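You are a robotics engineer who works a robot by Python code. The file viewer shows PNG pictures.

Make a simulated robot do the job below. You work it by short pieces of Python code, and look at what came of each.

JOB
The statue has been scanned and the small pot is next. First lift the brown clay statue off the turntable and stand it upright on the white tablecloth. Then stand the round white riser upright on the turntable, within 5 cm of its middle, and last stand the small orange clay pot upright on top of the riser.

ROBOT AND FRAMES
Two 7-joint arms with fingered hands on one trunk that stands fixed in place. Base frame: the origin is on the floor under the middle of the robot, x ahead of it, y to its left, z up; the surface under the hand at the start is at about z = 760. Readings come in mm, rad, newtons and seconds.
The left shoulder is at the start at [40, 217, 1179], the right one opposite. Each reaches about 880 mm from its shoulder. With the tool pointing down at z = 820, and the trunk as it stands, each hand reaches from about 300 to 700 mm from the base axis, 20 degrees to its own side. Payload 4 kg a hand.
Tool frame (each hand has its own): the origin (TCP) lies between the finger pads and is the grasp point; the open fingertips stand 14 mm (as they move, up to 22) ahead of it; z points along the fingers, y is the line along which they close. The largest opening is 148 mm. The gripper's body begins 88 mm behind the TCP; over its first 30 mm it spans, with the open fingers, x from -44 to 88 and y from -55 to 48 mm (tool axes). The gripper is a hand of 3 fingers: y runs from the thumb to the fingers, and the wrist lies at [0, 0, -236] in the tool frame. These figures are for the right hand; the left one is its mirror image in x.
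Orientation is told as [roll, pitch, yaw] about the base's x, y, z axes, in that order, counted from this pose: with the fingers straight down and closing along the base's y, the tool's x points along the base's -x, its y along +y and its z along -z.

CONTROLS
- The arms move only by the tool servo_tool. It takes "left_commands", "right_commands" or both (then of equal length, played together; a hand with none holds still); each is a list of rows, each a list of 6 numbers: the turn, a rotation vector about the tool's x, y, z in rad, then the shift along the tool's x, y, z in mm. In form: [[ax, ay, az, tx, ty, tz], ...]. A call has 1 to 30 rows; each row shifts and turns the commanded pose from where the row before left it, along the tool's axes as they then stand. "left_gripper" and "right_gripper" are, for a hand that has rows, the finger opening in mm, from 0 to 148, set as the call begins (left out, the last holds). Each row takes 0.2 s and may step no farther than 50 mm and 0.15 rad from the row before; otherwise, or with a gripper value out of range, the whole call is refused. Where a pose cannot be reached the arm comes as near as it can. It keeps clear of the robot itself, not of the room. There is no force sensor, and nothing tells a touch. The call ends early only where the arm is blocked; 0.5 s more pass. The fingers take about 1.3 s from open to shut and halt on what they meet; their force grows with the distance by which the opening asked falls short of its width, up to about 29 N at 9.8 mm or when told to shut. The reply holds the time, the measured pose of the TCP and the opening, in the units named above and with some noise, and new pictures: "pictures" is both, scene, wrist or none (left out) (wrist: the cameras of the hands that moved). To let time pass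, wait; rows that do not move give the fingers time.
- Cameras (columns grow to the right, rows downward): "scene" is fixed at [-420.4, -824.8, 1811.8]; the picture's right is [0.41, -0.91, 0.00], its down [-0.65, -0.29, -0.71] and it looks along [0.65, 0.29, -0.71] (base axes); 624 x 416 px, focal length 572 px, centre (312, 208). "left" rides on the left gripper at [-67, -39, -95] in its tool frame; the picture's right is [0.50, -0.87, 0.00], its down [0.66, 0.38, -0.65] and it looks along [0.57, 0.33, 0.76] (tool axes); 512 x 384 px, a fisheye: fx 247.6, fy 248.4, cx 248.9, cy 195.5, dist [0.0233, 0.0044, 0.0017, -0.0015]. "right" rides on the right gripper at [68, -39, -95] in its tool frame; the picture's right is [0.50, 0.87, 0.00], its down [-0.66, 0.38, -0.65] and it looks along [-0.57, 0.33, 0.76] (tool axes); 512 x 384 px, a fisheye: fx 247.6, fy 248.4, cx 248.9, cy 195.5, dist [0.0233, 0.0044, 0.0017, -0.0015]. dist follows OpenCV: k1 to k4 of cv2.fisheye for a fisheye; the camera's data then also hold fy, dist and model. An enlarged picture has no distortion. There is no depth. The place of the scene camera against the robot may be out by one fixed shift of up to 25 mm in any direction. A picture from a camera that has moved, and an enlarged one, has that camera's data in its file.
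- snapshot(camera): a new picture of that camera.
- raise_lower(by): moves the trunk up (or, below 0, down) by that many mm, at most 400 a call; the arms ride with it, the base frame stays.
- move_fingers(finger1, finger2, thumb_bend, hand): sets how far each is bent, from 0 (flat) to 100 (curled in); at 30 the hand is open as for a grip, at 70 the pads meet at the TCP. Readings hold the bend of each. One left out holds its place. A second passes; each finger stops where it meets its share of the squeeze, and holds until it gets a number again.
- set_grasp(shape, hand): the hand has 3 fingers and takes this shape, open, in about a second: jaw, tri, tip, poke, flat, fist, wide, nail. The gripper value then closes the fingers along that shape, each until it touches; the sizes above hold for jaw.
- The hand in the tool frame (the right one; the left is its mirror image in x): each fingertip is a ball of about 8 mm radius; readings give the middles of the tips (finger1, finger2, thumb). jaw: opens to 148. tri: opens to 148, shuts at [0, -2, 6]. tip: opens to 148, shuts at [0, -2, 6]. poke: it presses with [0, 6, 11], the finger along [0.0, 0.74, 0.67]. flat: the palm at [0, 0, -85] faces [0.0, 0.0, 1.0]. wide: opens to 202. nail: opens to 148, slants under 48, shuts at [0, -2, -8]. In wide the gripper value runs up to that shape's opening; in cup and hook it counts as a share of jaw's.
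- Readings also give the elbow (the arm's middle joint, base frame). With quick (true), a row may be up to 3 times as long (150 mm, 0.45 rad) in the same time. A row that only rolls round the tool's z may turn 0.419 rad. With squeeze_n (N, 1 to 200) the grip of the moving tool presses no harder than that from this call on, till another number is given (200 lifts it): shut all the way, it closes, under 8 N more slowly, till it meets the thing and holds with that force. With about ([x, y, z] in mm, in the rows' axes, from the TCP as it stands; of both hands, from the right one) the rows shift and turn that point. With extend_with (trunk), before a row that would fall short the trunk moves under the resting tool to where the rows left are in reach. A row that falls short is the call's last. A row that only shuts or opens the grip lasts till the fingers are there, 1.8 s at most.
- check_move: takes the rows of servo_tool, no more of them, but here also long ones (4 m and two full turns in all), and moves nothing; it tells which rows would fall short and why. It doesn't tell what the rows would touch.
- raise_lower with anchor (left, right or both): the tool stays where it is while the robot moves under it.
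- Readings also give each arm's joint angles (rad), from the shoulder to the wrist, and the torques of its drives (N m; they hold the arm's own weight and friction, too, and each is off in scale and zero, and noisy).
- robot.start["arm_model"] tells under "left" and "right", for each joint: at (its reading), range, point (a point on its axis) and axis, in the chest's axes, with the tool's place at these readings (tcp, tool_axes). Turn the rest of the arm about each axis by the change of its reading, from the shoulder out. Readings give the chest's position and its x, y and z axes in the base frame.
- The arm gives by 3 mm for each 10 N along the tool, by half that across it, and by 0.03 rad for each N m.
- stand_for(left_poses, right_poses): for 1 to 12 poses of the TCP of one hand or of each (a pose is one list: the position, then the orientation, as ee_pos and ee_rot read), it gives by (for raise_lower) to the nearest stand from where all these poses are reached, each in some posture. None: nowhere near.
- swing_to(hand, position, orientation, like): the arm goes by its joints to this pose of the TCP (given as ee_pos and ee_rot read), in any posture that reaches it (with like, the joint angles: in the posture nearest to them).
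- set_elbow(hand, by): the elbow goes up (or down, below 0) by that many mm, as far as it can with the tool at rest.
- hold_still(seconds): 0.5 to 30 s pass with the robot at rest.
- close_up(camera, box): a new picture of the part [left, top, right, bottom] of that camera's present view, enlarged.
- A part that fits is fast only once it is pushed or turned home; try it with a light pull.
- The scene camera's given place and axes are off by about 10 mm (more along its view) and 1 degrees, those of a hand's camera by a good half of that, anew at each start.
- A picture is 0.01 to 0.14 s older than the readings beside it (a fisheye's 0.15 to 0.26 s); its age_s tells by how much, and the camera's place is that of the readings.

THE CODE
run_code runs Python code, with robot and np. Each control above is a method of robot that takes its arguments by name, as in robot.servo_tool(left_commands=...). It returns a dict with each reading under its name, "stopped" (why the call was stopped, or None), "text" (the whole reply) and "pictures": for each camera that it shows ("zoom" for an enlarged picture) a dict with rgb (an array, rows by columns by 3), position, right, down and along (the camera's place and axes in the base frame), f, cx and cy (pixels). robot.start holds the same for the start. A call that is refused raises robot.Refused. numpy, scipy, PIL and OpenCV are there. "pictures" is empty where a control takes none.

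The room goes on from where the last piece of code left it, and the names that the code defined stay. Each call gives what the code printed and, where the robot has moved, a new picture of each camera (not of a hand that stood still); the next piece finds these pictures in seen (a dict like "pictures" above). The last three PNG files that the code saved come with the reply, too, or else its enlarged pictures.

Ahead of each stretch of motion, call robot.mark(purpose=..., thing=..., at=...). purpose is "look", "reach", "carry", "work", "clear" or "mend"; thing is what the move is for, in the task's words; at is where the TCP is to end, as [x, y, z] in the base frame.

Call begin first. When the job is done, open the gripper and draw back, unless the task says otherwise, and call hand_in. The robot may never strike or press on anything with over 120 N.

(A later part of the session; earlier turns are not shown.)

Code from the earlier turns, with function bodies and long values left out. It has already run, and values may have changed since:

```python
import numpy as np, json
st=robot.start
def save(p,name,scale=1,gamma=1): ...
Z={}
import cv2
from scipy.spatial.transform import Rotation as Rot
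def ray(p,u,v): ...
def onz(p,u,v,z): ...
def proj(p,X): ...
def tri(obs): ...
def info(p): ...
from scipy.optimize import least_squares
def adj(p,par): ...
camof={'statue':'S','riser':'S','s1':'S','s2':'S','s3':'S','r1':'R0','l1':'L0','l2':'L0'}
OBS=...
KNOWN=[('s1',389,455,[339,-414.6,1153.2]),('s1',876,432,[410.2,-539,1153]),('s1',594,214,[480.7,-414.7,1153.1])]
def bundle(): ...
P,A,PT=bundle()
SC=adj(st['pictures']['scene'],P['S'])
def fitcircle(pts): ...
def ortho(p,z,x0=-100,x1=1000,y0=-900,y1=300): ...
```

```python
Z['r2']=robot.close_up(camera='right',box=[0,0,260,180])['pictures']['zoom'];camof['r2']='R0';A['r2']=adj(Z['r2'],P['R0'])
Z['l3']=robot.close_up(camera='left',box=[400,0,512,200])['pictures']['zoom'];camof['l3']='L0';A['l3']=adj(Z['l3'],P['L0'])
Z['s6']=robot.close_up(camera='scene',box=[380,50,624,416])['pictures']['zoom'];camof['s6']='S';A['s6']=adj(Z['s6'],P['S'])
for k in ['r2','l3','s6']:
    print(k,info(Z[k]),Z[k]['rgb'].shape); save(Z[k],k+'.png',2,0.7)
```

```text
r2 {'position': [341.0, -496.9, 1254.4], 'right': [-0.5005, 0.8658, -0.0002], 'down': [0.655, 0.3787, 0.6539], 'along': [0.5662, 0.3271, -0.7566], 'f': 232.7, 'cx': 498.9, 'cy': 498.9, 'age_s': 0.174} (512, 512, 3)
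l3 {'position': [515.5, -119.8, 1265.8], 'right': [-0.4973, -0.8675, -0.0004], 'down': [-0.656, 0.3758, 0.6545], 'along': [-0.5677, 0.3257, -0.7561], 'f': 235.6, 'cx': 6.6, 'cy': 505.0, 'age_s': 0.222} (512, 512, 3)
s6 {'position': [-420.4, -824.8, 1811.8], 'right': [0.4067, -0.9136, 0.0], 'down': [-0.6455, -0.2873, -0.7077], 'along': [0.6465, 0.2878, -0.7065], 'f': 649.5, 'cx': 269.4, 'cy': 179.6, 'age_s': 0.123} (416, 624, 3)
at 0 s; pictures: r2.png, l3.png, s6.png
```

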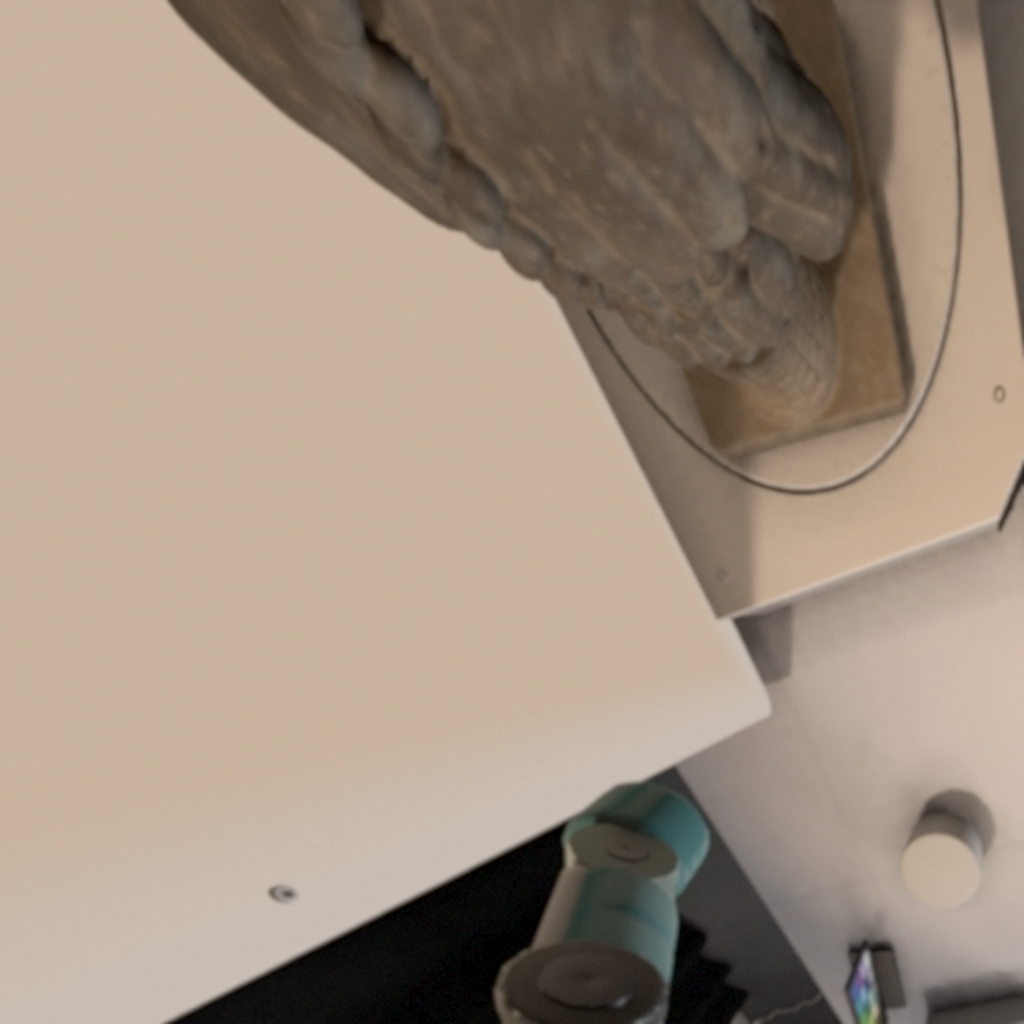

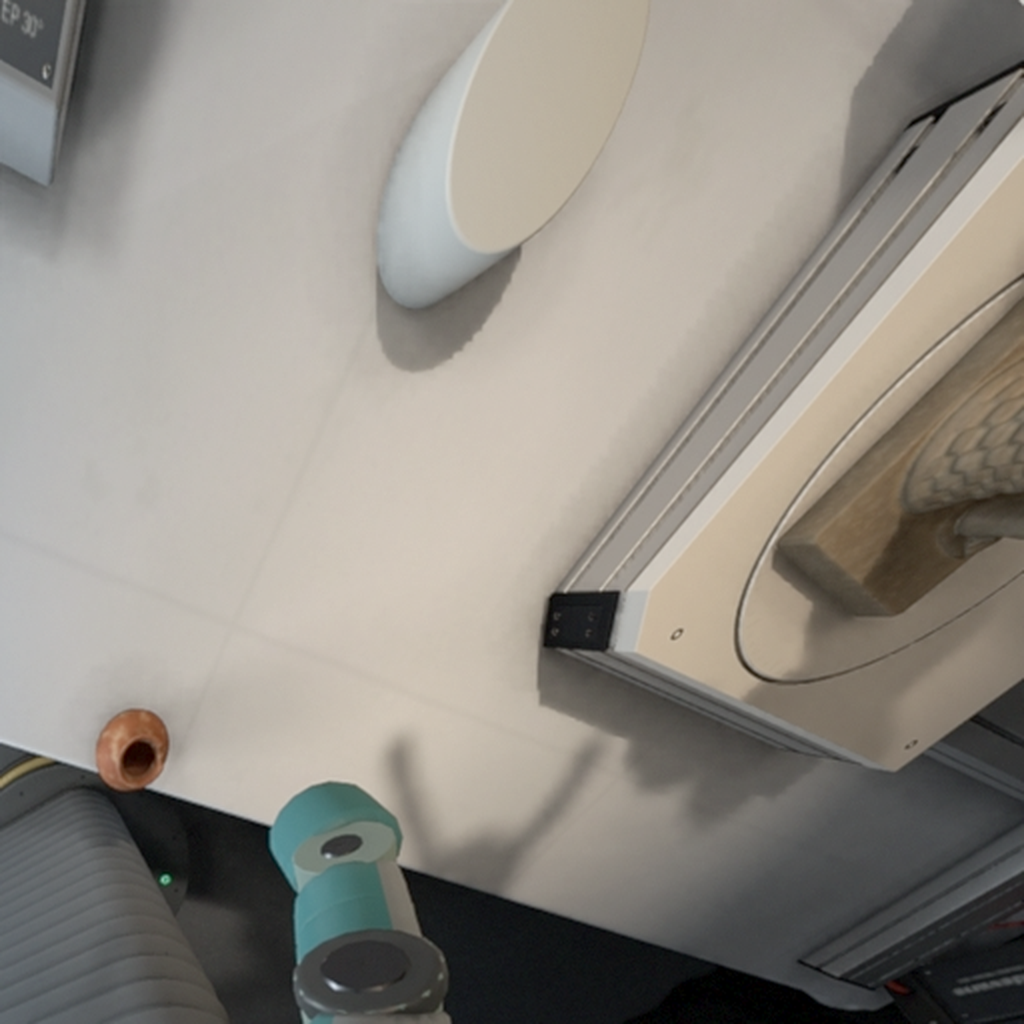

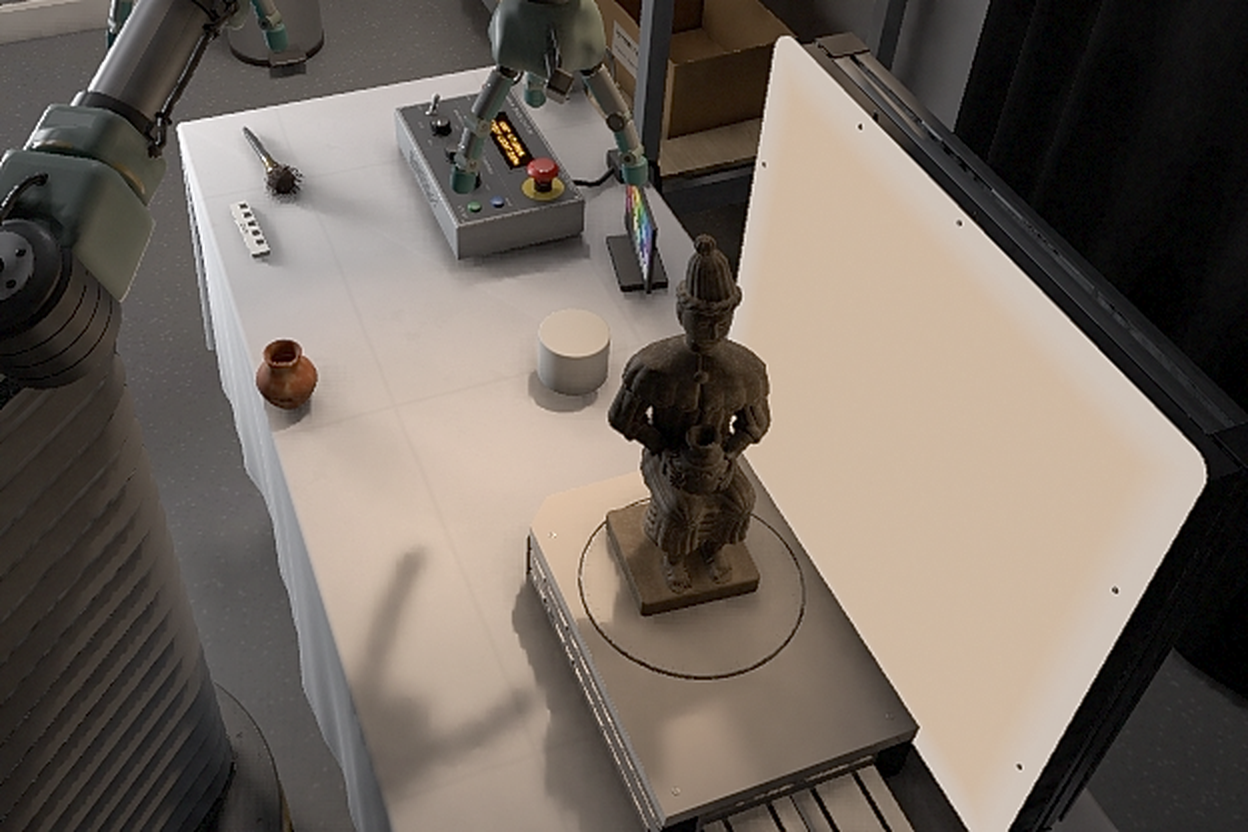

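```python
X,e=tri([(A['r2'],141,446.5),(A['s6'],382,82)]);print('panel screw',X,e)
print('screw1',tri([(A['r2'],499.5,197),(A['s3'],136.5,98)]))
print('b1',tri([(A['r2'],905/2,408/2),(A['s3'],195,75)]))
print('b4',onz(A['r2'],725/2,452/2,858),'plate corner',onz(A['r2'],718/2,617/2,837))
def onplane(p,u,v,X0,n):
    o,d=ray(p,u,v);n=np.array(n,float);return o+d*((np.array(X0)-o)@n)/(d@n)
n=np.array([0.705,-0.709,0])
for u,v in [(783,36),(1207,465),(1115,590),(1019,766),(860,127),(959,223)]: print('panel',onplane(A['s6'],u/2,v/2,X,n))
print('panel bottom corner',onplane(A['r2'],385,356,X,n))
c=np.array([289,-649.2,0]);fw=np.array([-0.774,-0.633,0]);lf=np.array([0.633,-0.774,0])
for nm,(u,v) in {'knob':(624,73),'brim':(638,240),'neck':(622,400),'nose':(651,383),'button':(612,514),'potmouth':(620,712)}.items():
    for off in (-15,0,15):
        Y=onplane(A['s4'],u/2,v/2,c+off*fw,fw);print(nm,off,Y,'left',round((Y-c)@lf,1))
# left edge of the back outline seen from the right camera
for u,v in [(170,0),(300,125),(450,228),(540,280)]:
    o,d=ray(A['r2'],u/2,v/2);print(o,d.round(3).tolist())
```

```text
panel screw [ 487.9 -628.2 1140.3] [0.2, 0.2]
screw1 (array([ 262.9, -533.3,  840.6]), [0.5, 0.5])
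b1 (array([ 295.6, -573.6,  855.8]), [0.2, 0.2])
b4 [ 361.  -653.9  858. ] plate corner [ 443.8 -653.4  837. ]
panel [ 488.6 -627.5 1263.5]
panel [ 147.6 -966.6 1265.8]
panel [ 156.8 -957.4 1133.9]
panel [ 157.9 -956.4  911. ]
panel [ 403.  -712.6 1254.7]
panel [ 313.5 -801.6 1258.9]
panel bottom corner [ 496.5 -619.6  800.1]
knob -15 [ 296.6 -634.8 1196.1] left -6.3
knob 0 [ 280.7 -639.  1209.4] left -13.2
knob 15 [ 264.7 -643.2 1222.7] left -20.1
brim -15 [ 302.  -641.4 1145.3] left 2.2
brim 0 [ 285.9 -645.4 1159.7] left -4.9
brim 15 [ 269.8 -649.4 1174.2] left -12.0
neck -15 [ 302.8 -642.3 1094.6] left 3.4
neck 0 [ 286.6 -646.3 1110.2] left -3.7
neck 15 [ 270.5 -650.3 1125.7] left -10.8
nose -15 [ 307.1 -647.7 1098.5] left 10.3
nose 0 [ 290.9 -651.5 1114. ] left 3.0
nose 15 [ 274.7 -655.4 1129.4] left -4.2
button -15 [ 303.6 -643.3 1056.1] left 4.7
button 0 [ 287.4 -647.3 1072.6] left -2.5
button 15 [ 271.3 -651.3 1089. ] left -9.6
potmouth -15 [ 309.5 -650.6  982.2] left 14.1
potmouth 0 [ 293.3 -654.4 1000.2] left 6.7
potmouth 15 [ 277.  -658.2 1018.3] left -0.6
[ 340.  -493.2 1254.6] [0.014, -0.681, -0.732]
[ 340.  -493.2 1254.6] [0.03, -0.643, -0.765]
[ 340.  -493.2 1254.6] [0.027, -0.579, -0.815]
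[ 340.  -493.2 1254.6] [0.018, -0.528, -0.849]
at 0 s; pictures: none, as the robot has not moved
```

```python
from scipy.spatial.transform import Slerp
from scipy.interpolate import splprep, splev
R0=np.diag([-1.,1,-1])
def Rrpy(rpy): return Rot.from_euler('xyz',rpy).as_matrix()@R0
def Ryaw(deg): return Rrpy([0,0,np.radians(deg)])
CMD={'right':(np.array(st['right_ee_pos'],float),Rrpy(st['right_ee_rot'])),'left':(np.array(st['left_ee_pos'],float),Rrpy(st['left_ee_rot']))}
def rounded(pts,rad):
    pts=[np.array(p,float) for p in pts];out=[pts[0]]
    for i in range(1,len(pts)-1):
        a,b,c=pts[i-1:i+2];r=rad[i-1] if hasattr(rad,'__len__') else rad
        r1=min(r,np.linalg.norm(b-a)*(1 if i==1 else .5)*.95);r2=min(r,np.linalg.norm(c-b)*(1 if i==len(pts)-2 else .5)*.95)
        p=b+(a-b)/np.linalg.norm(a-b)*r1;q=b+(c-b)/np.linalg.norm(c-b)*r2
        for t in np.linspace(0,1,25): out.append((1-t)**2*p+2*t*(1-t)*b+t*t*q)
    out.append(pts[-1]);return np.array(out)
def profile(n,ramp_in=.3,ramp_out=.3):
    t=(np.arange(n)+.5)/n
    v=np.minimum(1,np.minimum(np.sin(np.minimum(t/max(ramp_in,1e-6),1)*np.pi/2),np.sin(np.minimum((1-t)/max(ramp_out,1e-6),1)*np.pi/2)))
    return np.cumsum(v)/v.sum()
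def plan(hand,via,R1=None,n=12,rad=60,ri=.3,ro=.3,turn=(0,1),start=None):
    p0,Ra=start or CMD[hand];R1=Ra if R1 is None else R1
    C=rounded([p0]+list(via),rad);L=np.r_[0,np.cumsum(np.linalg.norm(np.diff(C,axis=0),axis=1))]
    w=Rot.from_matrix(Ra.T@R1).as_rotvec();poses=[]
    for s in profile(n,ri,ro):
        p=np.array([np.interp(s*L[-1],L,C[:,k]) for k in range(3)])
        a=np.clip((s-turn[0])/(turn[1]-turn[0]),0,1)
        poses.append((p,Ra@Rot.from_rotvec(a*w).as_matrix()))
    return poses
def rows_of(hand,poses,start=None):
    p,R=start or CMD[hand];rows=[]
    for q,S in poses:
        rows.append([float(x) for x in np.r_[Rot.from_matrix(R.T@S).as_rotvec(),R.T@(q-p)]]);p,R=q,S
    return rows
def show(r,h='right'):
    print('t',r['time'],'stopped',r['stopped'])
    for k in ['ee_pos','ee_rot','opening','bend','fingertips','joint angles','joint torques','elbow']: print('  ',h,k,r[h+'_'+k])
    print('   chest',r['chest position'],'cmd',CMD[h][0])
def go(right=None,left=None,**kw):
    a={}
    if right: a['right_commands']=rows_of('right',right)
    if left: a['left_commands']=rows_of('left',left)
    r=robot.servo_tool(**a,**kw)
    if right: CMD['right']=right[-1]
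    if left: CMD['left']=left[-1]
    if r['stopped']: print(r['text'])
    if right: show(r,'right')
    if left: show(r,'left')
    return r
pr=plan('right',[[385,-495,1262],[292,-645,1262]],Ryaw(9),n=12,rad=70)
pl=plan('left',[[410,170,1175]],Ryaw(25),n=12)
print(np.array([p for p,R in pr]))
print(robot.check_move(right_commands=rows_of('right',pr),left_commands=rows_of('left',pl))['text'])
seq=[(np.array(p,float),Ryaw(y)) for p,y in [([385,-495,1262],3),([292,-645,1262],9),([295,-643,1127],9),([295,-643,1160],9),([570,-140,1160],45),([570,-140,1051],45),([570,-140,1160],45),([544,-436,1100],30),([544,-436,795],20),([544,-436,900],20),([270,-667,900],9),([270,-667,870],9),([270,-667,950],9),([378,-167,950],50),([378,-167,795],50),([378,-167,960],50),([270,-667,960],9)]]
print(robot.check_move(right_commands=rows_of('right',seq))['text'])
L0=adj(st['pictures']['left'],P['L0']);R0c=adj(st['pictures']['right'],P['R0'])
print('stand base',onz(L0,77,105,0),'pole dir',ray(L0,5,172),'softbox',ray(R0c,467,310))
```

```text
[[ 408.6 -458.2 1164.8]
 [ 404.7 -464.3 1180.9]
 [ 398.9 -473.4 1204.4]
 [ 390.2 -487.  1228.6]
 [ 378.5 -505.7 1247.4]
 [ 364.3 -528.5 1258.5]
 [ 349.  -553.  1262. ]
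 [ 333.7 -577.8 1262. ]
 [ 318.3 -602.6 1262. ]
 [ 304.7 -624.6 1262. ]
 [ 295.3 -639.6 1262. ]
 [ 292.  -645.  1262. ]]
every row is in reach
left fingertips at the last pose, as now bent (base frame): [[456.0, 236.0, 1170.0], [327.0, 177.0, 1170.0], [443.0, 95.0, 1170.0]]
right fingertips at the last pose, as now bent (base frame): [[214.0, -614.0, 1258.0], [354.0, -592.0, 1258.0], [303.0, -724.0, 1258.0]]
right hand would fall short: row 5, 6, 7, 8, 14, 15, 16, 17 (row 5: the arm would meet the robot's body; short by 144.0 mm and 0.157 rad; another posture of the arm reaches the last pose; with extend_with the robot looks for a place from which the rows are in reach)
right fingertips at the last pose, as now bent (base frame): [[192.0, -636.0, 956.0], [332.0, -614.0, 956.0], [281.0, -747.0, 956.0]]
stand base [704.8 947.1   0. ] pole dir (array([ 517.5, -120.7, 1268.2]), array([ 0.1,  0.9, -0.5])) softbox (array([ 340. , -493.2, 1254.6]), array([ 0.2,  1. , -0.2]))
at 0 s; pictures: scene
```

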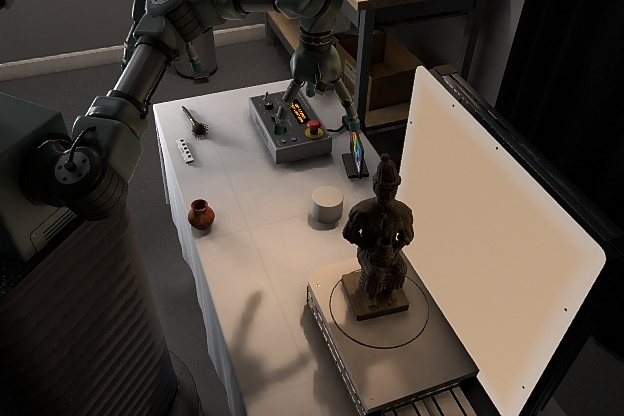

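```python
for ly in (170,230):
    lseq=[(np.array([410,ly,1175.]),Ryaw(25))]*len(seq)
    print(ly,robot.check_move(right_commands=rows_of('right',seq),left_commands=rows_of('left',lseq))['text'])
```

```text
170 right hand would fall short: row 5, 6, 7, 8, 14, 15, 16, 17 (row 5: the arm would meet the robot's body; short by 146.0 mm and 0.157 rad; another posture of the arm reaches the last pose; with extend_with the robot looks for a place from which the rows are in reach)
left fingertips at the last pose, as now bent (base frame): [[455.0, 236.0, 1170.0], [327.0, 176.0, 1170.0], [443.0, 95.0, 1170.0]]
right fingertips at the last pose, as now bent (base frame): [[192.0, -636.0, 956.0], [332.0, -614.0, 956.0], [281.0, -747.0, 956.0]]
230 right hand would fall short: row 5, 6, 7, 8, 14, 15, 16, 17 (row 5: the arm would meet the robot's body; short by 142.0 mm and 0.157 rad; another posture of the arm reaches the last pose; with extend_with the robot looks for a place from which the rows are in reach)
left fingertips at the last pose, as now bent (base frame): [[455.0, 296.0, 1170.0], [327.0, 236.0, 1170.0], [443.0, 155.0, 1170.0]]
right fingertips at the last pose, as now bent (base frame): [[192.0, -636.0, 956.0], [332.0, -614.0, 956.0], [281.0, -747.0, 956.0]]
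at 0 s; pictures: scene
```

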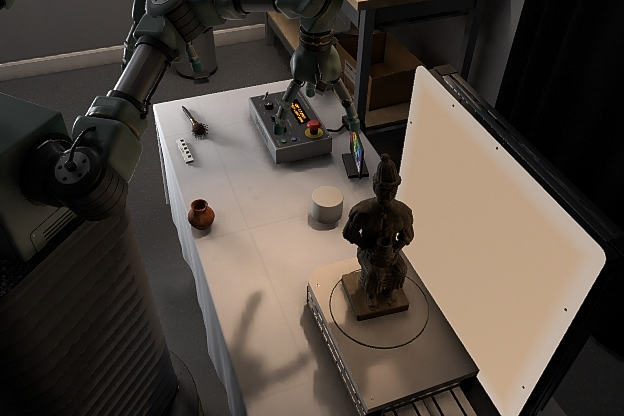

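```python
AM=st['arm_model']
CH=np.array(st['chest position']);CA=np.array(st['chest axes']).T
def fk(h,q,ch=None):
    m=AM[h];T=np.eye(4);pts=[]
    for i in range(7):
        a=np.array(m['axis'][i]);a=a/np.linalg.norm(a);p=np.array(m['point'][i])
        pts.append(T[:3,:3]@p+T[:3,3])
        R=Rot.from_rotvec(a*(q[i]-m['at'][i])).as_matrix();S=np.eye(4);S[:3,:3]=R;S[:3,3]=p-R@p;T=T@S
    tcp=T[:3,:3]@np.array(m['tcp'])+T[:3,3];R=T[:3,:3]@np.array(m['tool_axes']).T
    ch=CH if ch is None else np.array(ch)
    return ch+CA@tcp,CA@R,np.array([ch+CA@p for p in pts])
def ik(h,p,R,q0,w=0.02,elb=None):
    lo,hi=np.array(AM[h]['range']).T
    def f(q):
        a,S,pts=fk(h,q);r=np.r_[(a-p),200*Rot.from_matrix(R.T@S).as_rotvec(),w*(q-q0)*20]
        return r if elb is None else np.r_[r,0.02*(pts[3]-elb)]
    s=least_squares(f,np.clip(q0,lo+1e-3,hi-1e-3),bounds=(lo,hi));return s.x,np.linalg.norm(s.fun[:6])
q=np.array(st['right_joint angles']);prev=CMD['right']
for p,R in seq:
    for pp,RR in plan('right',[p],R,n=6,start=prev): q,e=ik('right',pp,RR,q)
    prev=(p,R);print(p,np.round(q,2).tolist(),round(e,1),fk('right',q)[2][3])
# does the check move the other hand too?
a=[(np.array([300,-600,1262.]),Ryaw(0))]*2;b=[CMD['left'],(np.array([430,-300,1170.]),Ryaw(0))]
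print(robot.check_move(right_commands=rows_of('right',a),left_commands=rows_of('left',b))['text'])
print(robot.stand_for(right_poses=[[570,-140,1160,0,0,.78],[570,-140,1051,0,0,.78],[378,-167,795,0,0,.8],[295,-643,1262,0,0,.15],[544,-436,795,0,0,.3],[270,-667,870,0,0,.15]])['text'])
```

```text
[ 385. -495. 1262.] [2.22, -0.02, 1.42, 1.33, 0.08, 2.35, -0.8] 0.0 [ 327.5 -238.2 1403.8]
[ 292. -645. 1262.] [2.37, 0.38, 1.41, 1.03, 0.04, 2.24, -0.95] 0.0 [ 265.1 -378.6 1417.8]
[ 295. -643. 1127.] [2.08, 0.34, 1.46, 1.42, 0.46, 1.92, -0.99] 0.0 [ 328.7 -366.1 1346.6]
[ 295. -643. 1160.] [2.15, 0.34, 1.43, 1.35, 0.37, 1.98, -0.98] 0.0 [ 316.5 -366.  1366.1]
[ 570. -140. 1160.] [2.34, -0.4, 2.57, 1.08, 0.12, 1.8, -0.04] 4.6 [ 301.6  -89.5 1400.3]
[ 570. -140. 1051.] [2.19, -0.4, 2.57, 1.18, 0.3, 1.57, -0.03] 21.1 [ 333.3  -89.5 1356. ]
[ 570. -140. 1160.] [2.34, -0.4, 2.57, 1.08, 0.12, 1.8, -0.04] 4.6 [ 301.6  -89.5 1400.3]
[ 544. -436. 1100.] [2.25, 0.06, 2.37, 1.16, 0.13, 1.53, -0.16] 0.0 [ 335.4 -258.3 1390.3]
[ 544. -436.  795.] [1.72, 0.12, 2.52, 1.18, 0.64, 0.94, 0.04] 0.0 [ 398.8 -278.5 1210. ]
[ 544. -436.  900.] [1.94, 0.07, 2.45, 1.29, 0.52, 1.07, 0.01] 0.0 [ 385.7 -263.3 1288. ]
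[ 270. -667.  900.] [2.23, 0.68, 2.18, 1.54, 0.49, 0.84, -0.43] 0.0 [ 262.  -465.8 1329.4]
[ 270. -667.  870.] [2.17, 0.72, 2.24, 1.52, 0.53, 0.78, -0.43] 0.0 [ 263.4 -475.8 1309.3]
[ 270. -667.  950.] [2.31, 0.61, 2.09, 1.55, 0.42, 0.95, -0.44] 0.0 [ 258.1 -448.6 1359.6]
[ 378. -167.  950.] [2.28, -0.4, 2.57, 2.21, 1.03, 1.12, -0.97] 64.4 [ 314.8  -89.5 1383.5]
[ 378. -167.  795.] [1.83, -0.4, 2.57, 2.05, 1.45, 1.06, -1.17] 61.4 [ 376.5  -89.5 1241.9]
[ 378. -167.  960.] [2.31, -0.4, 2.57, 2.21, 0.99, 1.12, -0.95] 64.4 [ 308.8  -89.5 1391.4]
[ 270. -667.  960.] [2.12, 0.52, 1.93, 1.55, 0.66, 1.19, -0.72] 0.0 [ 302.  -423.4 1328.8]
left hand would fall short: row 2 (row 2: the arm would meet the robot's body; short by 110.0 mm and 0.0 rad; no clear posture reaches the last pose from here; with extend_with the robot looks for a place from which the rows are in reach)
left fingertips at the last pose, as now bent (base frame): [[499.0, -260.0, 1166.0], [357.0, -260.0, 1166.0], [428.0, -383.0, 1166.0]]
right fingertips at the last pose, as now bent (base frame): [[227.0, -557.0, 1258.0], [369.0, -557.0, 1258.0], [298.0, -680.0, 1258.0]]
by: None
at 0 s; pictures: scene
```

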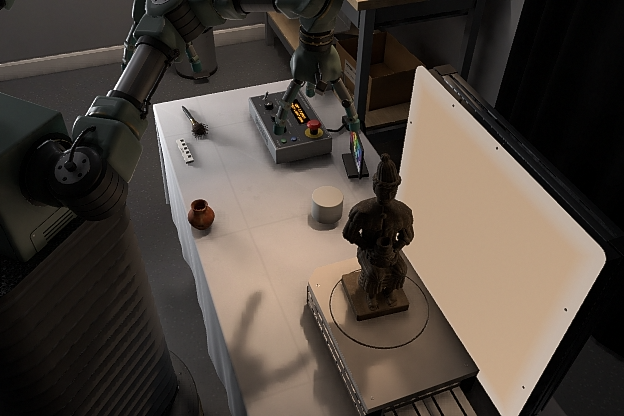

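```python
def Rlean(yaw,tilt,az):
    # wrist leans by tilt (deg) toward azimuth az (deg)
    a=np.radians(az);ax=np.array([-np.sin(a),np.cos(a),0])
    return Rot.from_rotvec(ax*np.radians(tilt)).as_matrix()@Ryaw(yaw)
seqA=[(np.array(p,float),Ryaw(y)) for p,y in [([385,-495,1262],3),([292,-645,1262],9),([295,-643,1127],9),([295,-643,1160],9),([85,-545,1160],9),([85,-545,1051],9),([85,-545,1175],9),([300,-450,1130],9),([544,-436,900],20),([544,-436,795],20),([544,-436,900],20),([270,-667,900],9),([270,-667,870],9),([270,-667,950],9)]]
print(robot.check_move(right_commands=rows_of('right',seqA))['text'])
q=np.array(st['right_joint angles']);prev=CMD['right']
for p,R in seqA:
    for pp,RR in plan('right',[p],R,n=6,start=prev): q,e=ik('right',pp,RR,q)
    prev=(p,R);print(p,np.round(q,2).tolist(),round(e,1),fk('right',q)[2][3])
qT=q.copy()
for dz in (0,100,150):
  for az in (-60,-90,-120):
    out=[]
    for tilt in (10,15,20,25,30):
        q=qT.copy();pv=prev
        for pp,RR in plan('right',[[378,-167,795-dz]],Rlean(30,tilt,az),n=5,start=pv): q,e=ik('right',pp,RR,q)
        out.append((tilt,round(e,1),round(q[1],2),round(q[2],2)))
    print(dz,az,[tuple(float(x) for x in o) for o in out])
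```

```text
every row is in reach
right fingertips at the last pose, as now bent (base frame): [[192.0, -636.0, 946.0], [332.0, -614.0, 946.0], [281.0, -747.0, 946.0]]
[ 385. -495. 1262.] [2.22, -0.02, 1.42, 1.33, 0.08, 2.35, -0.8] 0.0 [ 327.5 -238.2 1403.8]
[ 292. -645. 1262.] [2.37, 0.38, 1.41, 1.03, 0.04, 2.24, -0.95] 0.0 [ 265.1 -378.6 1417.8]
[ 295. -643. 1127.] [2.08, 0.34, 1.46, 1.42, 0.46, 1.92, -0.99] 0.0 [ 328.7 -366.1 1346.6]
[ 295. -643. 1160.] [2.15, 0.34, 1.43, 1.35, 0.37, 1.98, -0.98] 0.0 [ 316.5 -366.  1366.1]
[  85. -545. 1160.] [2.4, 0.25, 1.18, 2.04, 0.33, 1.58, -1.41] 0.0 [ 264.  -335.7 1442.7]
[  85. -545. 1051.] [2.25, 0.39, 1.37, 2.22, 0.72, 1.35, -1.54] 0.0 [ 288.2 -383.4 1389.9]
[  85. -545. 1175.] [2.42, 0.24, 1.16, 2.0, 0.28, 1.62, -1.4] 0.0 [ 260.2 -330.7 1448.1]
[ 300. -450. 1130.] [2.04, -0.19, 1.41, 2.03, 0.43, 1.92, -1.09] 0.0 [ 361.2 -177.9 1348.9]
[ 544. -436.  900.] [1.44, -0.14, 1.49, 1.29, 1.08, 1.95, -0.56] 0.0 [ 401.7 -195.5 1133.1]
[ 544. -436.  795.] [1.25, -0.11, 1.49, 1.18, 1.33, 1.79, -0.41] 0.0 [ 386.6 -207.5 1064.1]
[ 544. -436.  900.] [1.44, -0.14, 1.49, 1.29, 1.08, 1.94, -0.55] 0.0 [ 401.9 -195.4 1134.2]
[ 270. -667.  900.] [1.49, 0.44, 1.65, 1.54, 1.06, 1.84, -1.15] 0.0 [ 354.5 -401.2 1151.6]
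[ 270. -667.  870.] [1.42, 0.44, 1.7, 1.52, 1.13, 1.82, -1.13] 0.0 [ 351.8 -400.8 1128.2]
[ 270. -667.  950.] [1.61, 0.44, 1.58, 1.55, 0.94, 1.88, -1.18] 0.0 [ 355.5 -401.1 1190.9]
0 -60 [(10.0, 36.4, -0.4, 2.57), (15.0, 23.8, -0.4, 2.57), (20.0, 11.2, -0.4, 2.57), (25.0, 0.0, -0.4, 2.56), (30.0, 0.0, -0.4, 2.47)]
0 -90 [(10.0, 35.4, -0.4, 2.57), (15.0, 22.4, -0.4, 2.57), (20.0, 9.5, -0.4, 2.57), (25.0, 0.0, -0.4, 2.54), (30.0, 0.0, -0.4, 2.45)]
0 -120 [(10.0, 40.6, -0.4, 2.57), (15.0, 30.0, -0.4, 2.57), (20.0, 19.4, -0.4, 2.57), (25.0, 8.8, -0.4, 2.57), (30.0, 0.0, -0.4, 2.55)]
100 -60 [(10.0, 26.6, -0.4, 2.57), (15.0, 13.5, -0.4, 2.57), (20.0, 0.5, -0.4, 2.57), (25.0, 0.0, -0.4, 2.47), (30.0, 0.0, -0.4, 2.36)]
100 -90 [(10.0, 27.0, -0.4, 2.57), (15.0, 14.1, -0.4, 2.57), (20.0, 1.3, -0.4, 2.57), (25.0, 0.0, -0.4, 2.48), (30.0, 0.0, -0.4, 2.38)]
100 -120 [(10.0, 33.5, -0.4, 2.57), (15.0, 23.6, -0.4, 2.57), (20.0, 13.5, -0.4, 2.57), (25.0, 3.3, -0.4, 2.57), (30.0, 0.0, -0.4, 2.52)]
150 -60 [(10.0, 18.3, -0.4, 2.57), (15.0, 5.1, -0.4, 2.57), (20.0, 0.0, -0.4, 2.5), (25.0, 0.0, -0.4, 2.39), (30.0, 0.0, -0.4, 2.25)]
150 -90 [(10.0, 19.5, -0.4, 2.57), (15.0, 6.8, -0.4, 2.57), (20.0, 0.0, -0.4, 2.52), (25.0, 0.0, -0.4, 2.42), (30.0, 0.0, -0.4, 2.31)]
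150 -120 [(10.0, 26.6, -0.4, 2.57), (15.0, 17.0, -0.4, 2.57), (20.0, 7.2, -0.4, 2.57), (25.0, 0.0, -0.4, 2.55), (30.0, 0.0, -0.4, 2.47)]
at 0 s; pictures: scene
```

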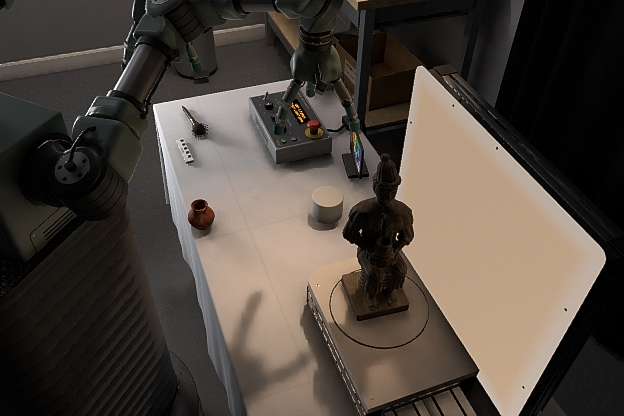

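```python
def zoom(name,cam,box,par=None,g=0.7,s=2):
    Z[name]=robot.close_up(camera=cam,box=box)['pictures']['zoom']
    A[name]=adj(Z[name],P['S'] if cam=='scene' else (par if par is not None else np.zeros(6)))
    if cam=='scene': camof[name]='S'
    save(Z[name],name+'.png',s,g);print(name,info(Z[name]))
zoom('p1','scene',[165,190,240,240])
zoom('p2','left',[275,42,335,100],P['L0'])
zoom('p3','right',[335,90,400,155],P['R0'])
```

```text
p1 {'position': [-420.4, -824.8, 1811.8], 'right': [0.4067, -0.9136, 0.0], 'down': [-0.6455, -0.2873, -0.7077], 'along': [0.6465, 0.2878, -0.7065], 'f': 4754.7, 'cx': 1223.0, 'cy': 149.8, 'age_s': 0.123}
p2 {'position': [515.5, -119.8, 1265.8], 'right': [-0.4973, -0.8675, -0.0004], 'down': [-0.656, 0.3758, 0.6545], 'along': [-0.5677, 0.3257, -0.7561], 'f': 1552.2, 'cx': -150.8, 'cy': 1139.5, 'age_s': 0.222}
p3 {'position': [341.0, -496.9, 1254.4], 'right': [-0.5005, 0.8658, -0.0002], 'down': [0.655, 0.3787, 0.6539], 'along': [0.5662, 0.3271, -0.7566], 'f': 1366.1, 'cx': -498.2, 'cy': 724.2, 'age_s': 0.174}
at 0 s; pictures: p1.png, p2.png, p3.png
```

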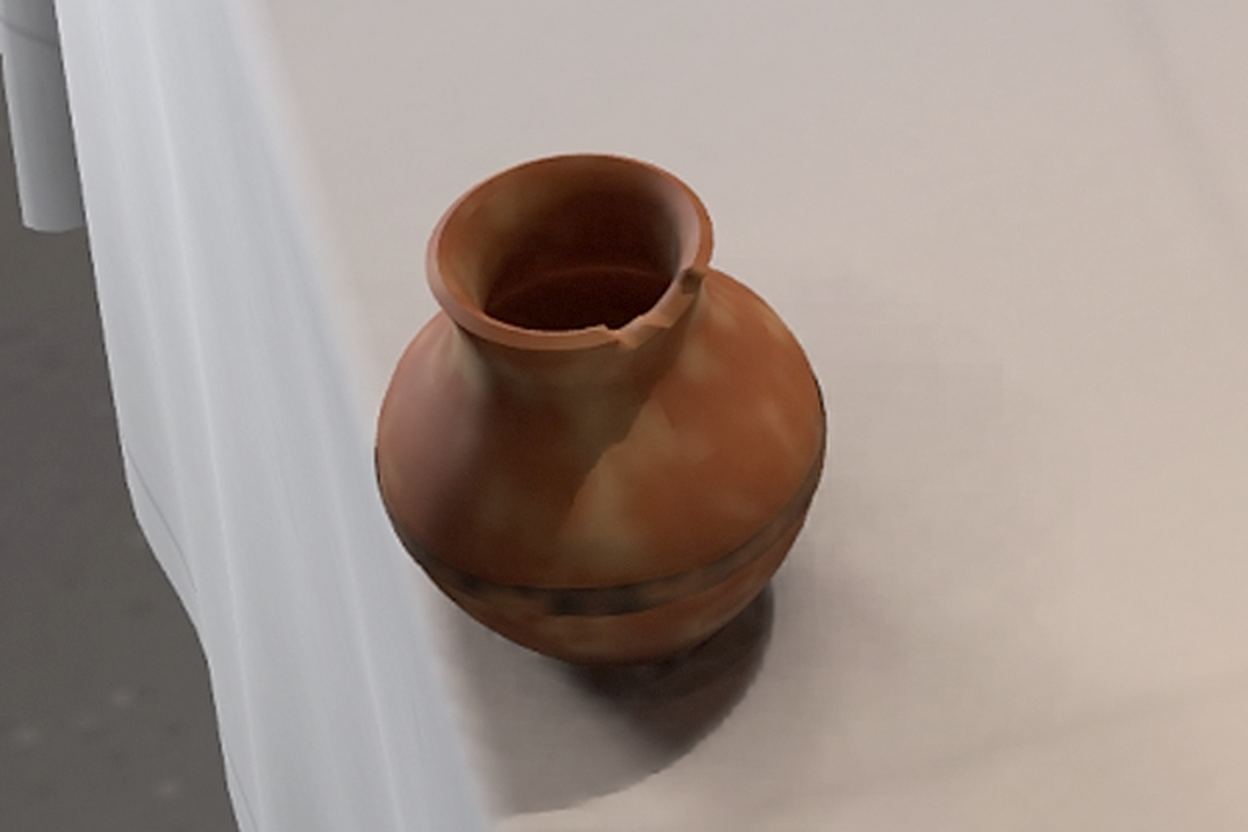

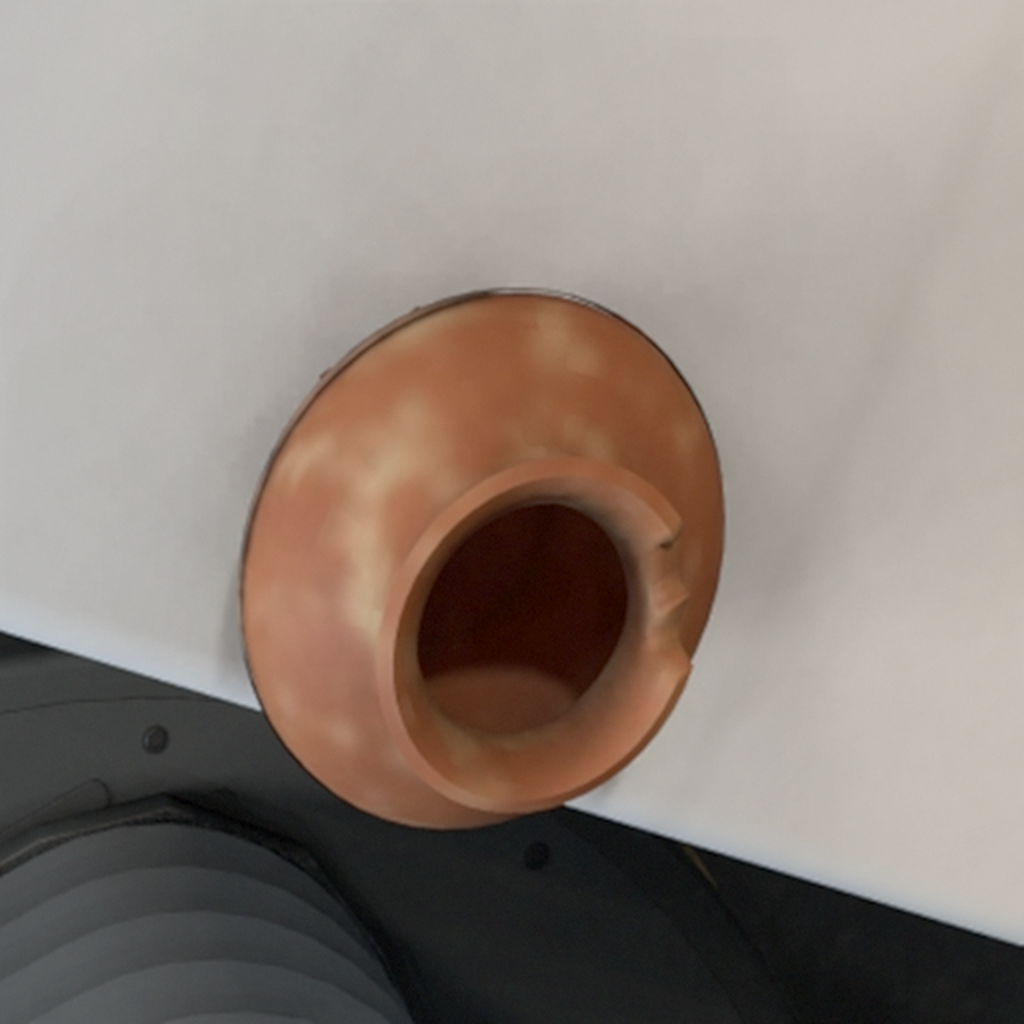

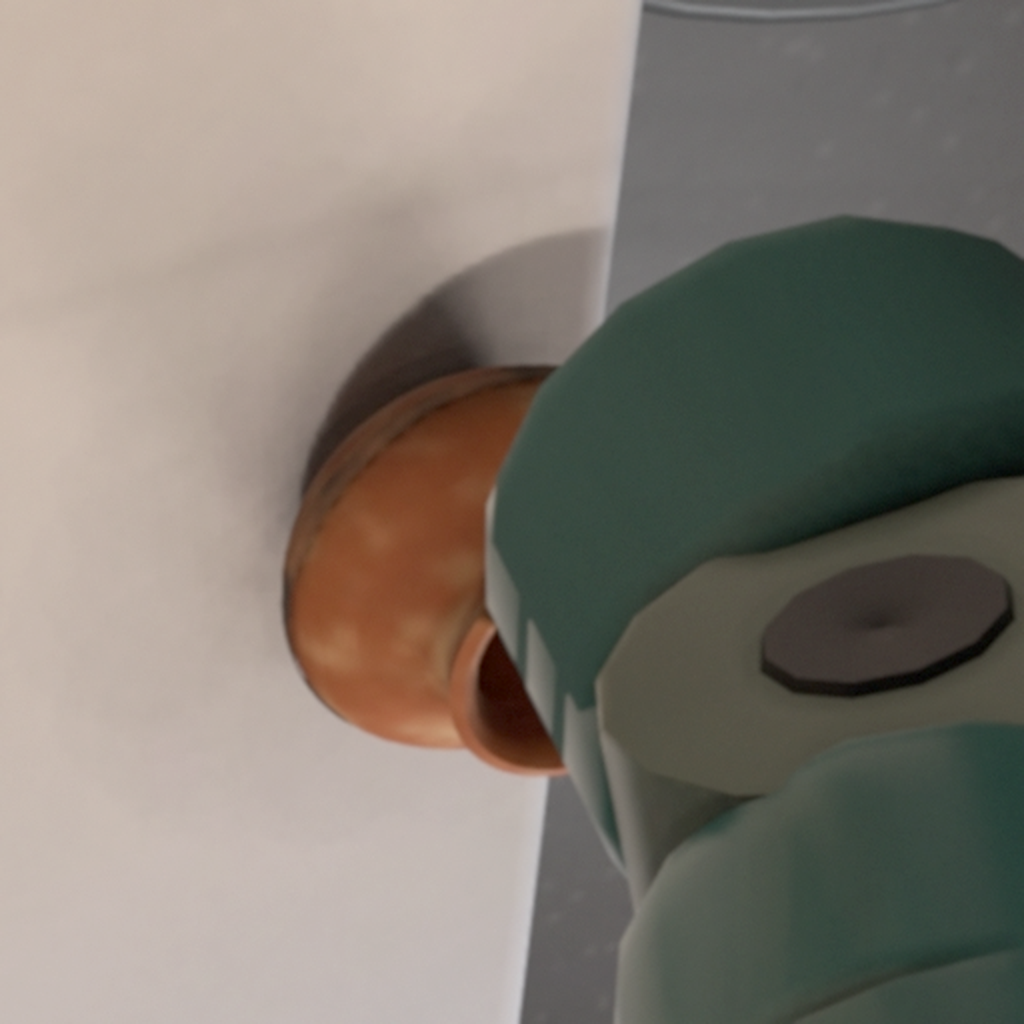

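```python
def fit3d(obs,x0):
    def f(x): return [np.linalg.norm(onz(A[c],u/2,v/2,x[2])[:2]-x[:2])-x[3] for c,L in obs.items() for u,v in L]
    s=least_squares(f,x0);return s.x,np.round(s.fun,1)
print('rim',*fit3d({'p1':[(426,265),(590,153),(713,235),(540,350),(480,178),(470,333)],'p2':[(378,660),(560,456),(510,812),(420,540),(630,757),(670,505)],'p3':[(452,690),(530,776),(480,620)]},[378,-167,828,20]))
print('belly',*fit3d({'p1':[(376,450),(430,556),(580,587),(750,537),(826,430)],'p2':[(243,600),(300,412),(510,291),(690,395),(724,520),(440,828),(290,755)],'p3':[(287,600),(380,450),(540,382),(345,720)]},[378,-167,795,33]))
im=(255*(np.array(Z['p1']['rgb'])/255.)**.7).astype(np.uint8);im=cv2.resize(im,None,fx=2,fy=2)
for z,r in [(828,20.5),(815,17),(797,32.5),(790,32),(775,24),(761,14)]:
    pts=np.array([proj(A['p1'],[378+r*np.cos(a),-166.7+r*np.sin(a),z])*2 for a in np.linspace(0,6.29,60)]).astype(np.int32)
    cv2.polylines(im,[pts],True,(0,255,0),1)
save(im,'a.png')
```

```text
rim [ 375.5 -167.8  830.1   20.7] [ 0.1  0.1  0.2  0.1  1.   0.4 -0.3  0.3 -0.2 -0.1 -0.7  0.1 -0.4 -0.8
  0.3]
belly [ 375.4 -167.8  792.3   32.9] [ 0.5  0.8 -1.1 -0.2  0.2 -0.5  0.5  0.2 -0.4  0.  -0.  -0.2  0.7  0.4
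  0.  -1. ]
at 0 s; pictures: a.png
```

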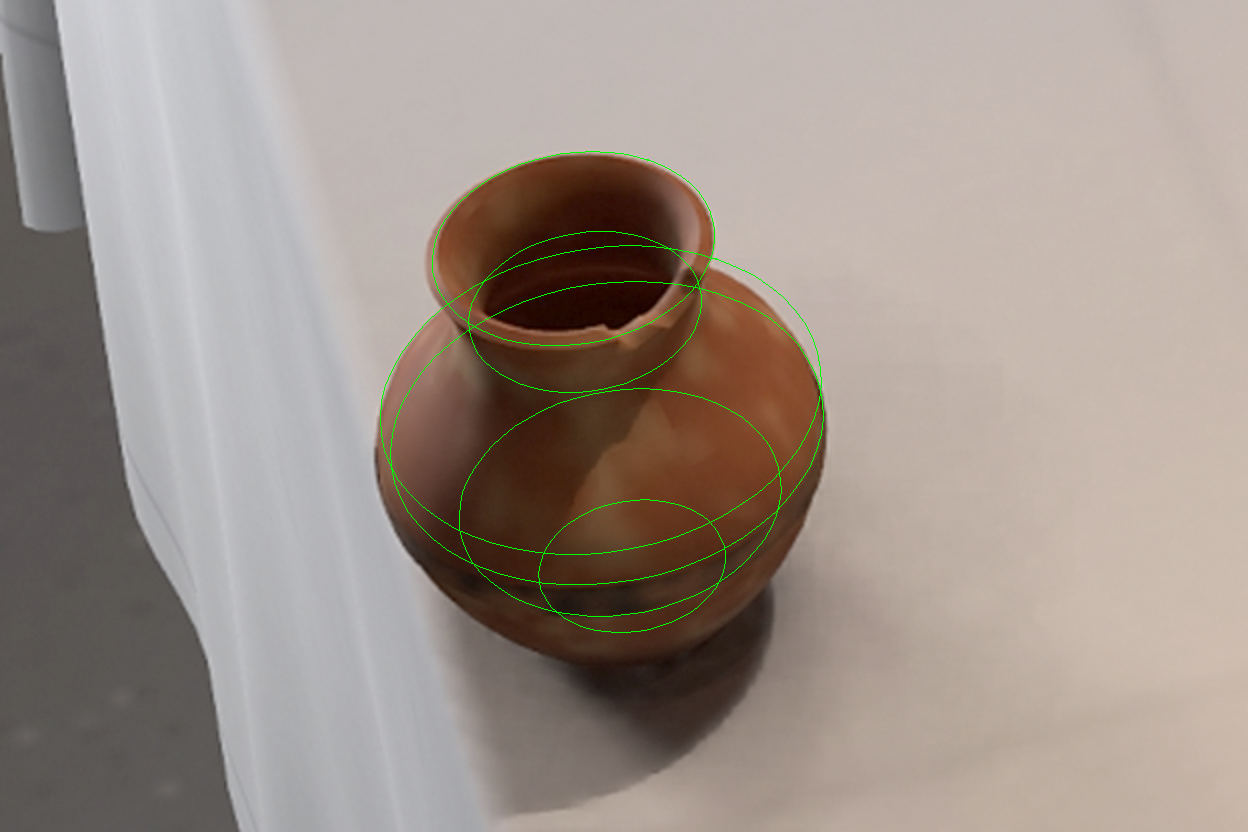

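```python
POT=np.array([375.5,-167.8]);RIS=np.array([544.2,-435.9]);TT=np.array([269.7,-667.4])
robot.mark(purpose='reach',thing='brown clay statue',at=[292,-645,1262])
r=robot.raise_lower(by=135)
print(r['text'])
for h in ('right','left'): CMD[h]=(CMD[h][0]+[0,0,135],CMD[h][1])
pr=plan('right',[[292,-645,1262]],Ryaw(9),n=9)
pl=plan('left',[[410,170,CMD['left'][0][2]]],Ryaw(25),n=9)
c=robot.check_move(right_commands=rows_of('right',pr),left_commands=rows_of('left',pl));print(c['text'])
if 'every row is in reach' in c['text'] and abs(r['right_ee_pos'][2]-1294)<4:
    r=go(right=pr,left=pl,right_gripper=105)
```

```text
time: 2.3
left_ee_pos: [445.4, -80.8, 1305.6]
left_ee_rot: [0.002, 0.002, 0.003]
left_opening: 148.0
left_shape: jaw
left_bend: [30.0, 30.0, 30.0]
left_fingertips: [[-71.1, 41.5, 6.6], [70.9, 41.3, 6.4], [-0.1, -82.2, 6.6]]
left_joint angles: [2.1, -0.007, -1.581, 1.323, -1.758, 2.073, -0.915]
left_joint torques: [18.49, 2.23, 3.03, -1.87, 0.11, -0.05, -0.04]
left_elbow: [355.6, 184.5, 1499.3]
right_ee_pos: [411.0, -455.8, 1294.4]
right_ee_rot: [0.0, 0.002, 0.0]
right_opening: 148.1
right_shape: jaw
right_bend: [30.0, 30.0, 30.0]
right_fingertips: [[71.0, 41.4, 5.8], [-70.7, 41.3, 5.9], [-0.2, -83.0, 6.1]]
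right_joint angles: [1.967, -0.166, 1.372, 1.646, 0.351, 2.241, -0.798]
right_joint torques: [11.67, -0.42, -7.85, -3.01, -0.11, -0.14, 0.18]
right_elbow: [372.3, -185.5, 1457.9]
trunk travel left (down, up): [-485.0, 21.0]
chest position: [7.1, -1.6, 1313.7]
chest axes: [[1.0, 0.0, -0.0051], [0.0, 1.0, 0.0012], [0.0051, -0.0012, 1.0]]
every row is in reach
left fingertips at the last pose, as now bent (base frame): [[455.0, 236.0, 1301.0], [327.0, 177.0, 1301.0], [443.0, 95.0, 1301.0]]
right fingertips at the last pose, as now bent (base frame): [[213.0, -614.0, 1259.0], [354.0, -592.0, 1259.0], [303.0, -725.0, 1259.0]]
t 5.5 stopped None
   right ee_pos [288.8, -642.4, 1264.9]
   right ee_rot [0.001, -0.002, 0.162]
   right opening 101.8
   right bend [42.0, 42.0, 44.0]
   right fingertips [[51.4, 30.0, 6.7], [-51.3, 29.8, 5.8], [-0.5, -60.1, 6.1]]
   right joint angles [2.058, 0.347, 1.393, 1.45, 0.468, 1.99, -1.096]
   right joint torques [8.54, -4.78, -7.72, -3.19, -0.07, -0.12, 0.17]
   right elbow [330.5, -367.9, 1475.3]
   chest [5.3, -1.4, 1313.6] cmd [ 292. -645. 1262.]
t 5.5 stopped None
   left ee_pos [406.4, 168.4, 1307.6]
   left ee_rot [-0.003, 0.001, 0.432]
   left opening 148.0
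   left bend [30.0, 30.0, 30.0]
   left fingertips [[-71.1, 41.5, 6.6], [70.9, 41.3, 6.4], [-0.1, -82.2, 6.6]]
   left joint angles [2.169, 0.674, -1.613, 1.894, -1.763, 2.142, -0.623]
   left joint torques [15.45, -2.52, 2.97, -2.0, 0.03, -0.12, -0.06]
   left elbow [289.8, 419.2, 1485.4]
   chest [5.3, -1.4, 1313.6] cmd [ 410.   170.  1305.1]
at 6 s; pictures: scene, right, left
```

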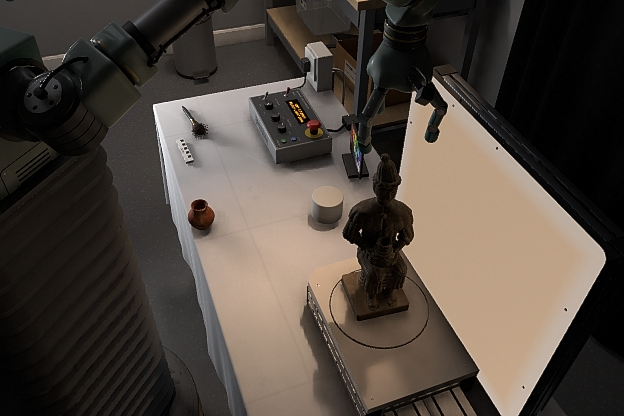

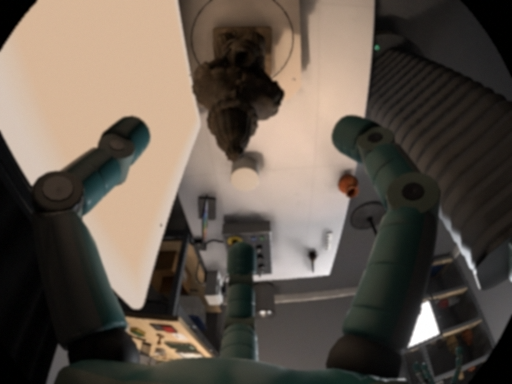

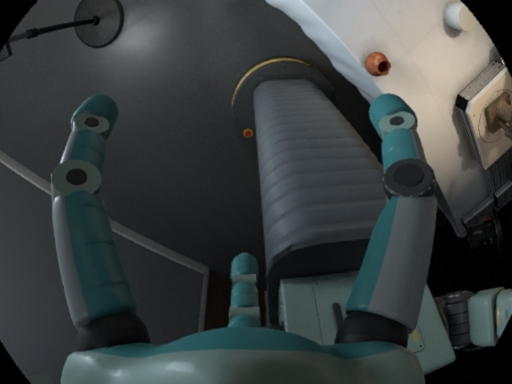

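```python
def zoom(name,cam,box,key=None,g=0.7,s=2):
    rr=robot.close_up(camera=cam,box=box);Z[name]=rr['pictures']['zoom']
    camof[name]='S' if cam=='scene' else key
    save(Z[name],name+'.png',s,g);print(name,info(Z[name]),[k for k in rr if k!='pictures'][:6])
zoom('h1','right',[175,15,305,195],'R1',0.5)
zoom('h2','scene',[340,60,460,215],None,0.55)
zoom('h3','left',[440,40,512,170],'L1',0.6)
for i in range(4):
    s=robot.snapshot(camera='right');print(s['pictures']['right']['position'],s.get('right_ee_pos'))
```

```text
h1 {'position': [226.6, -693.4, 1359.8], 'right': [-0.6318, 0.775, -0.0011], 'down': [0.5849, 0.4777, 0.6555], 'along': [0.5086, 0.4136, -0.7552], 'f': 568.4, 'cx': 282.4, 'cy': 513.0, 'age_s': 0.162} ['stopped', 'text', '2.30 times; it has an f, cx and cy of its own']
h2 {'position': [-420.4, -824.8, 1811.8], 'right': [0.4067, -0.9136, 0.0], 'down': [-0.6455, -0.2873, -0.7077], 'along': [0.6465, 0.2878, -0.7065], 'f': 1533.8, 'cx': 75.8, 'cy': 397.2, 'age_s': 0.078} ['stopped', 'text', '2.68 times; it has an f, cx and cy of its own']
h3 {'position': [485.3, 161.5, 1403.2], 'right': [-0.089, -0.996, 0.0009], 'down': [-0.7537, 0.068, 0.6537], 'along': [-0.6512, 0.0576, -0.7567], 'f': 253.8, 'cx': -32.4, 'cy': 544.0, 'age_s': 0.209} ['stopped', 'text', '1.03 times; it has an f, cx and cy of its own']
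[ 226.6 -693.4 1359.8] None
[ 226.6 -693.4 1359.8] None
[ 226.6 -693.4 1359.8] None
[ 226.6 -693.4 1359.8] None
at 6 s; pictures: h1.png, h2.png, h3.png
```

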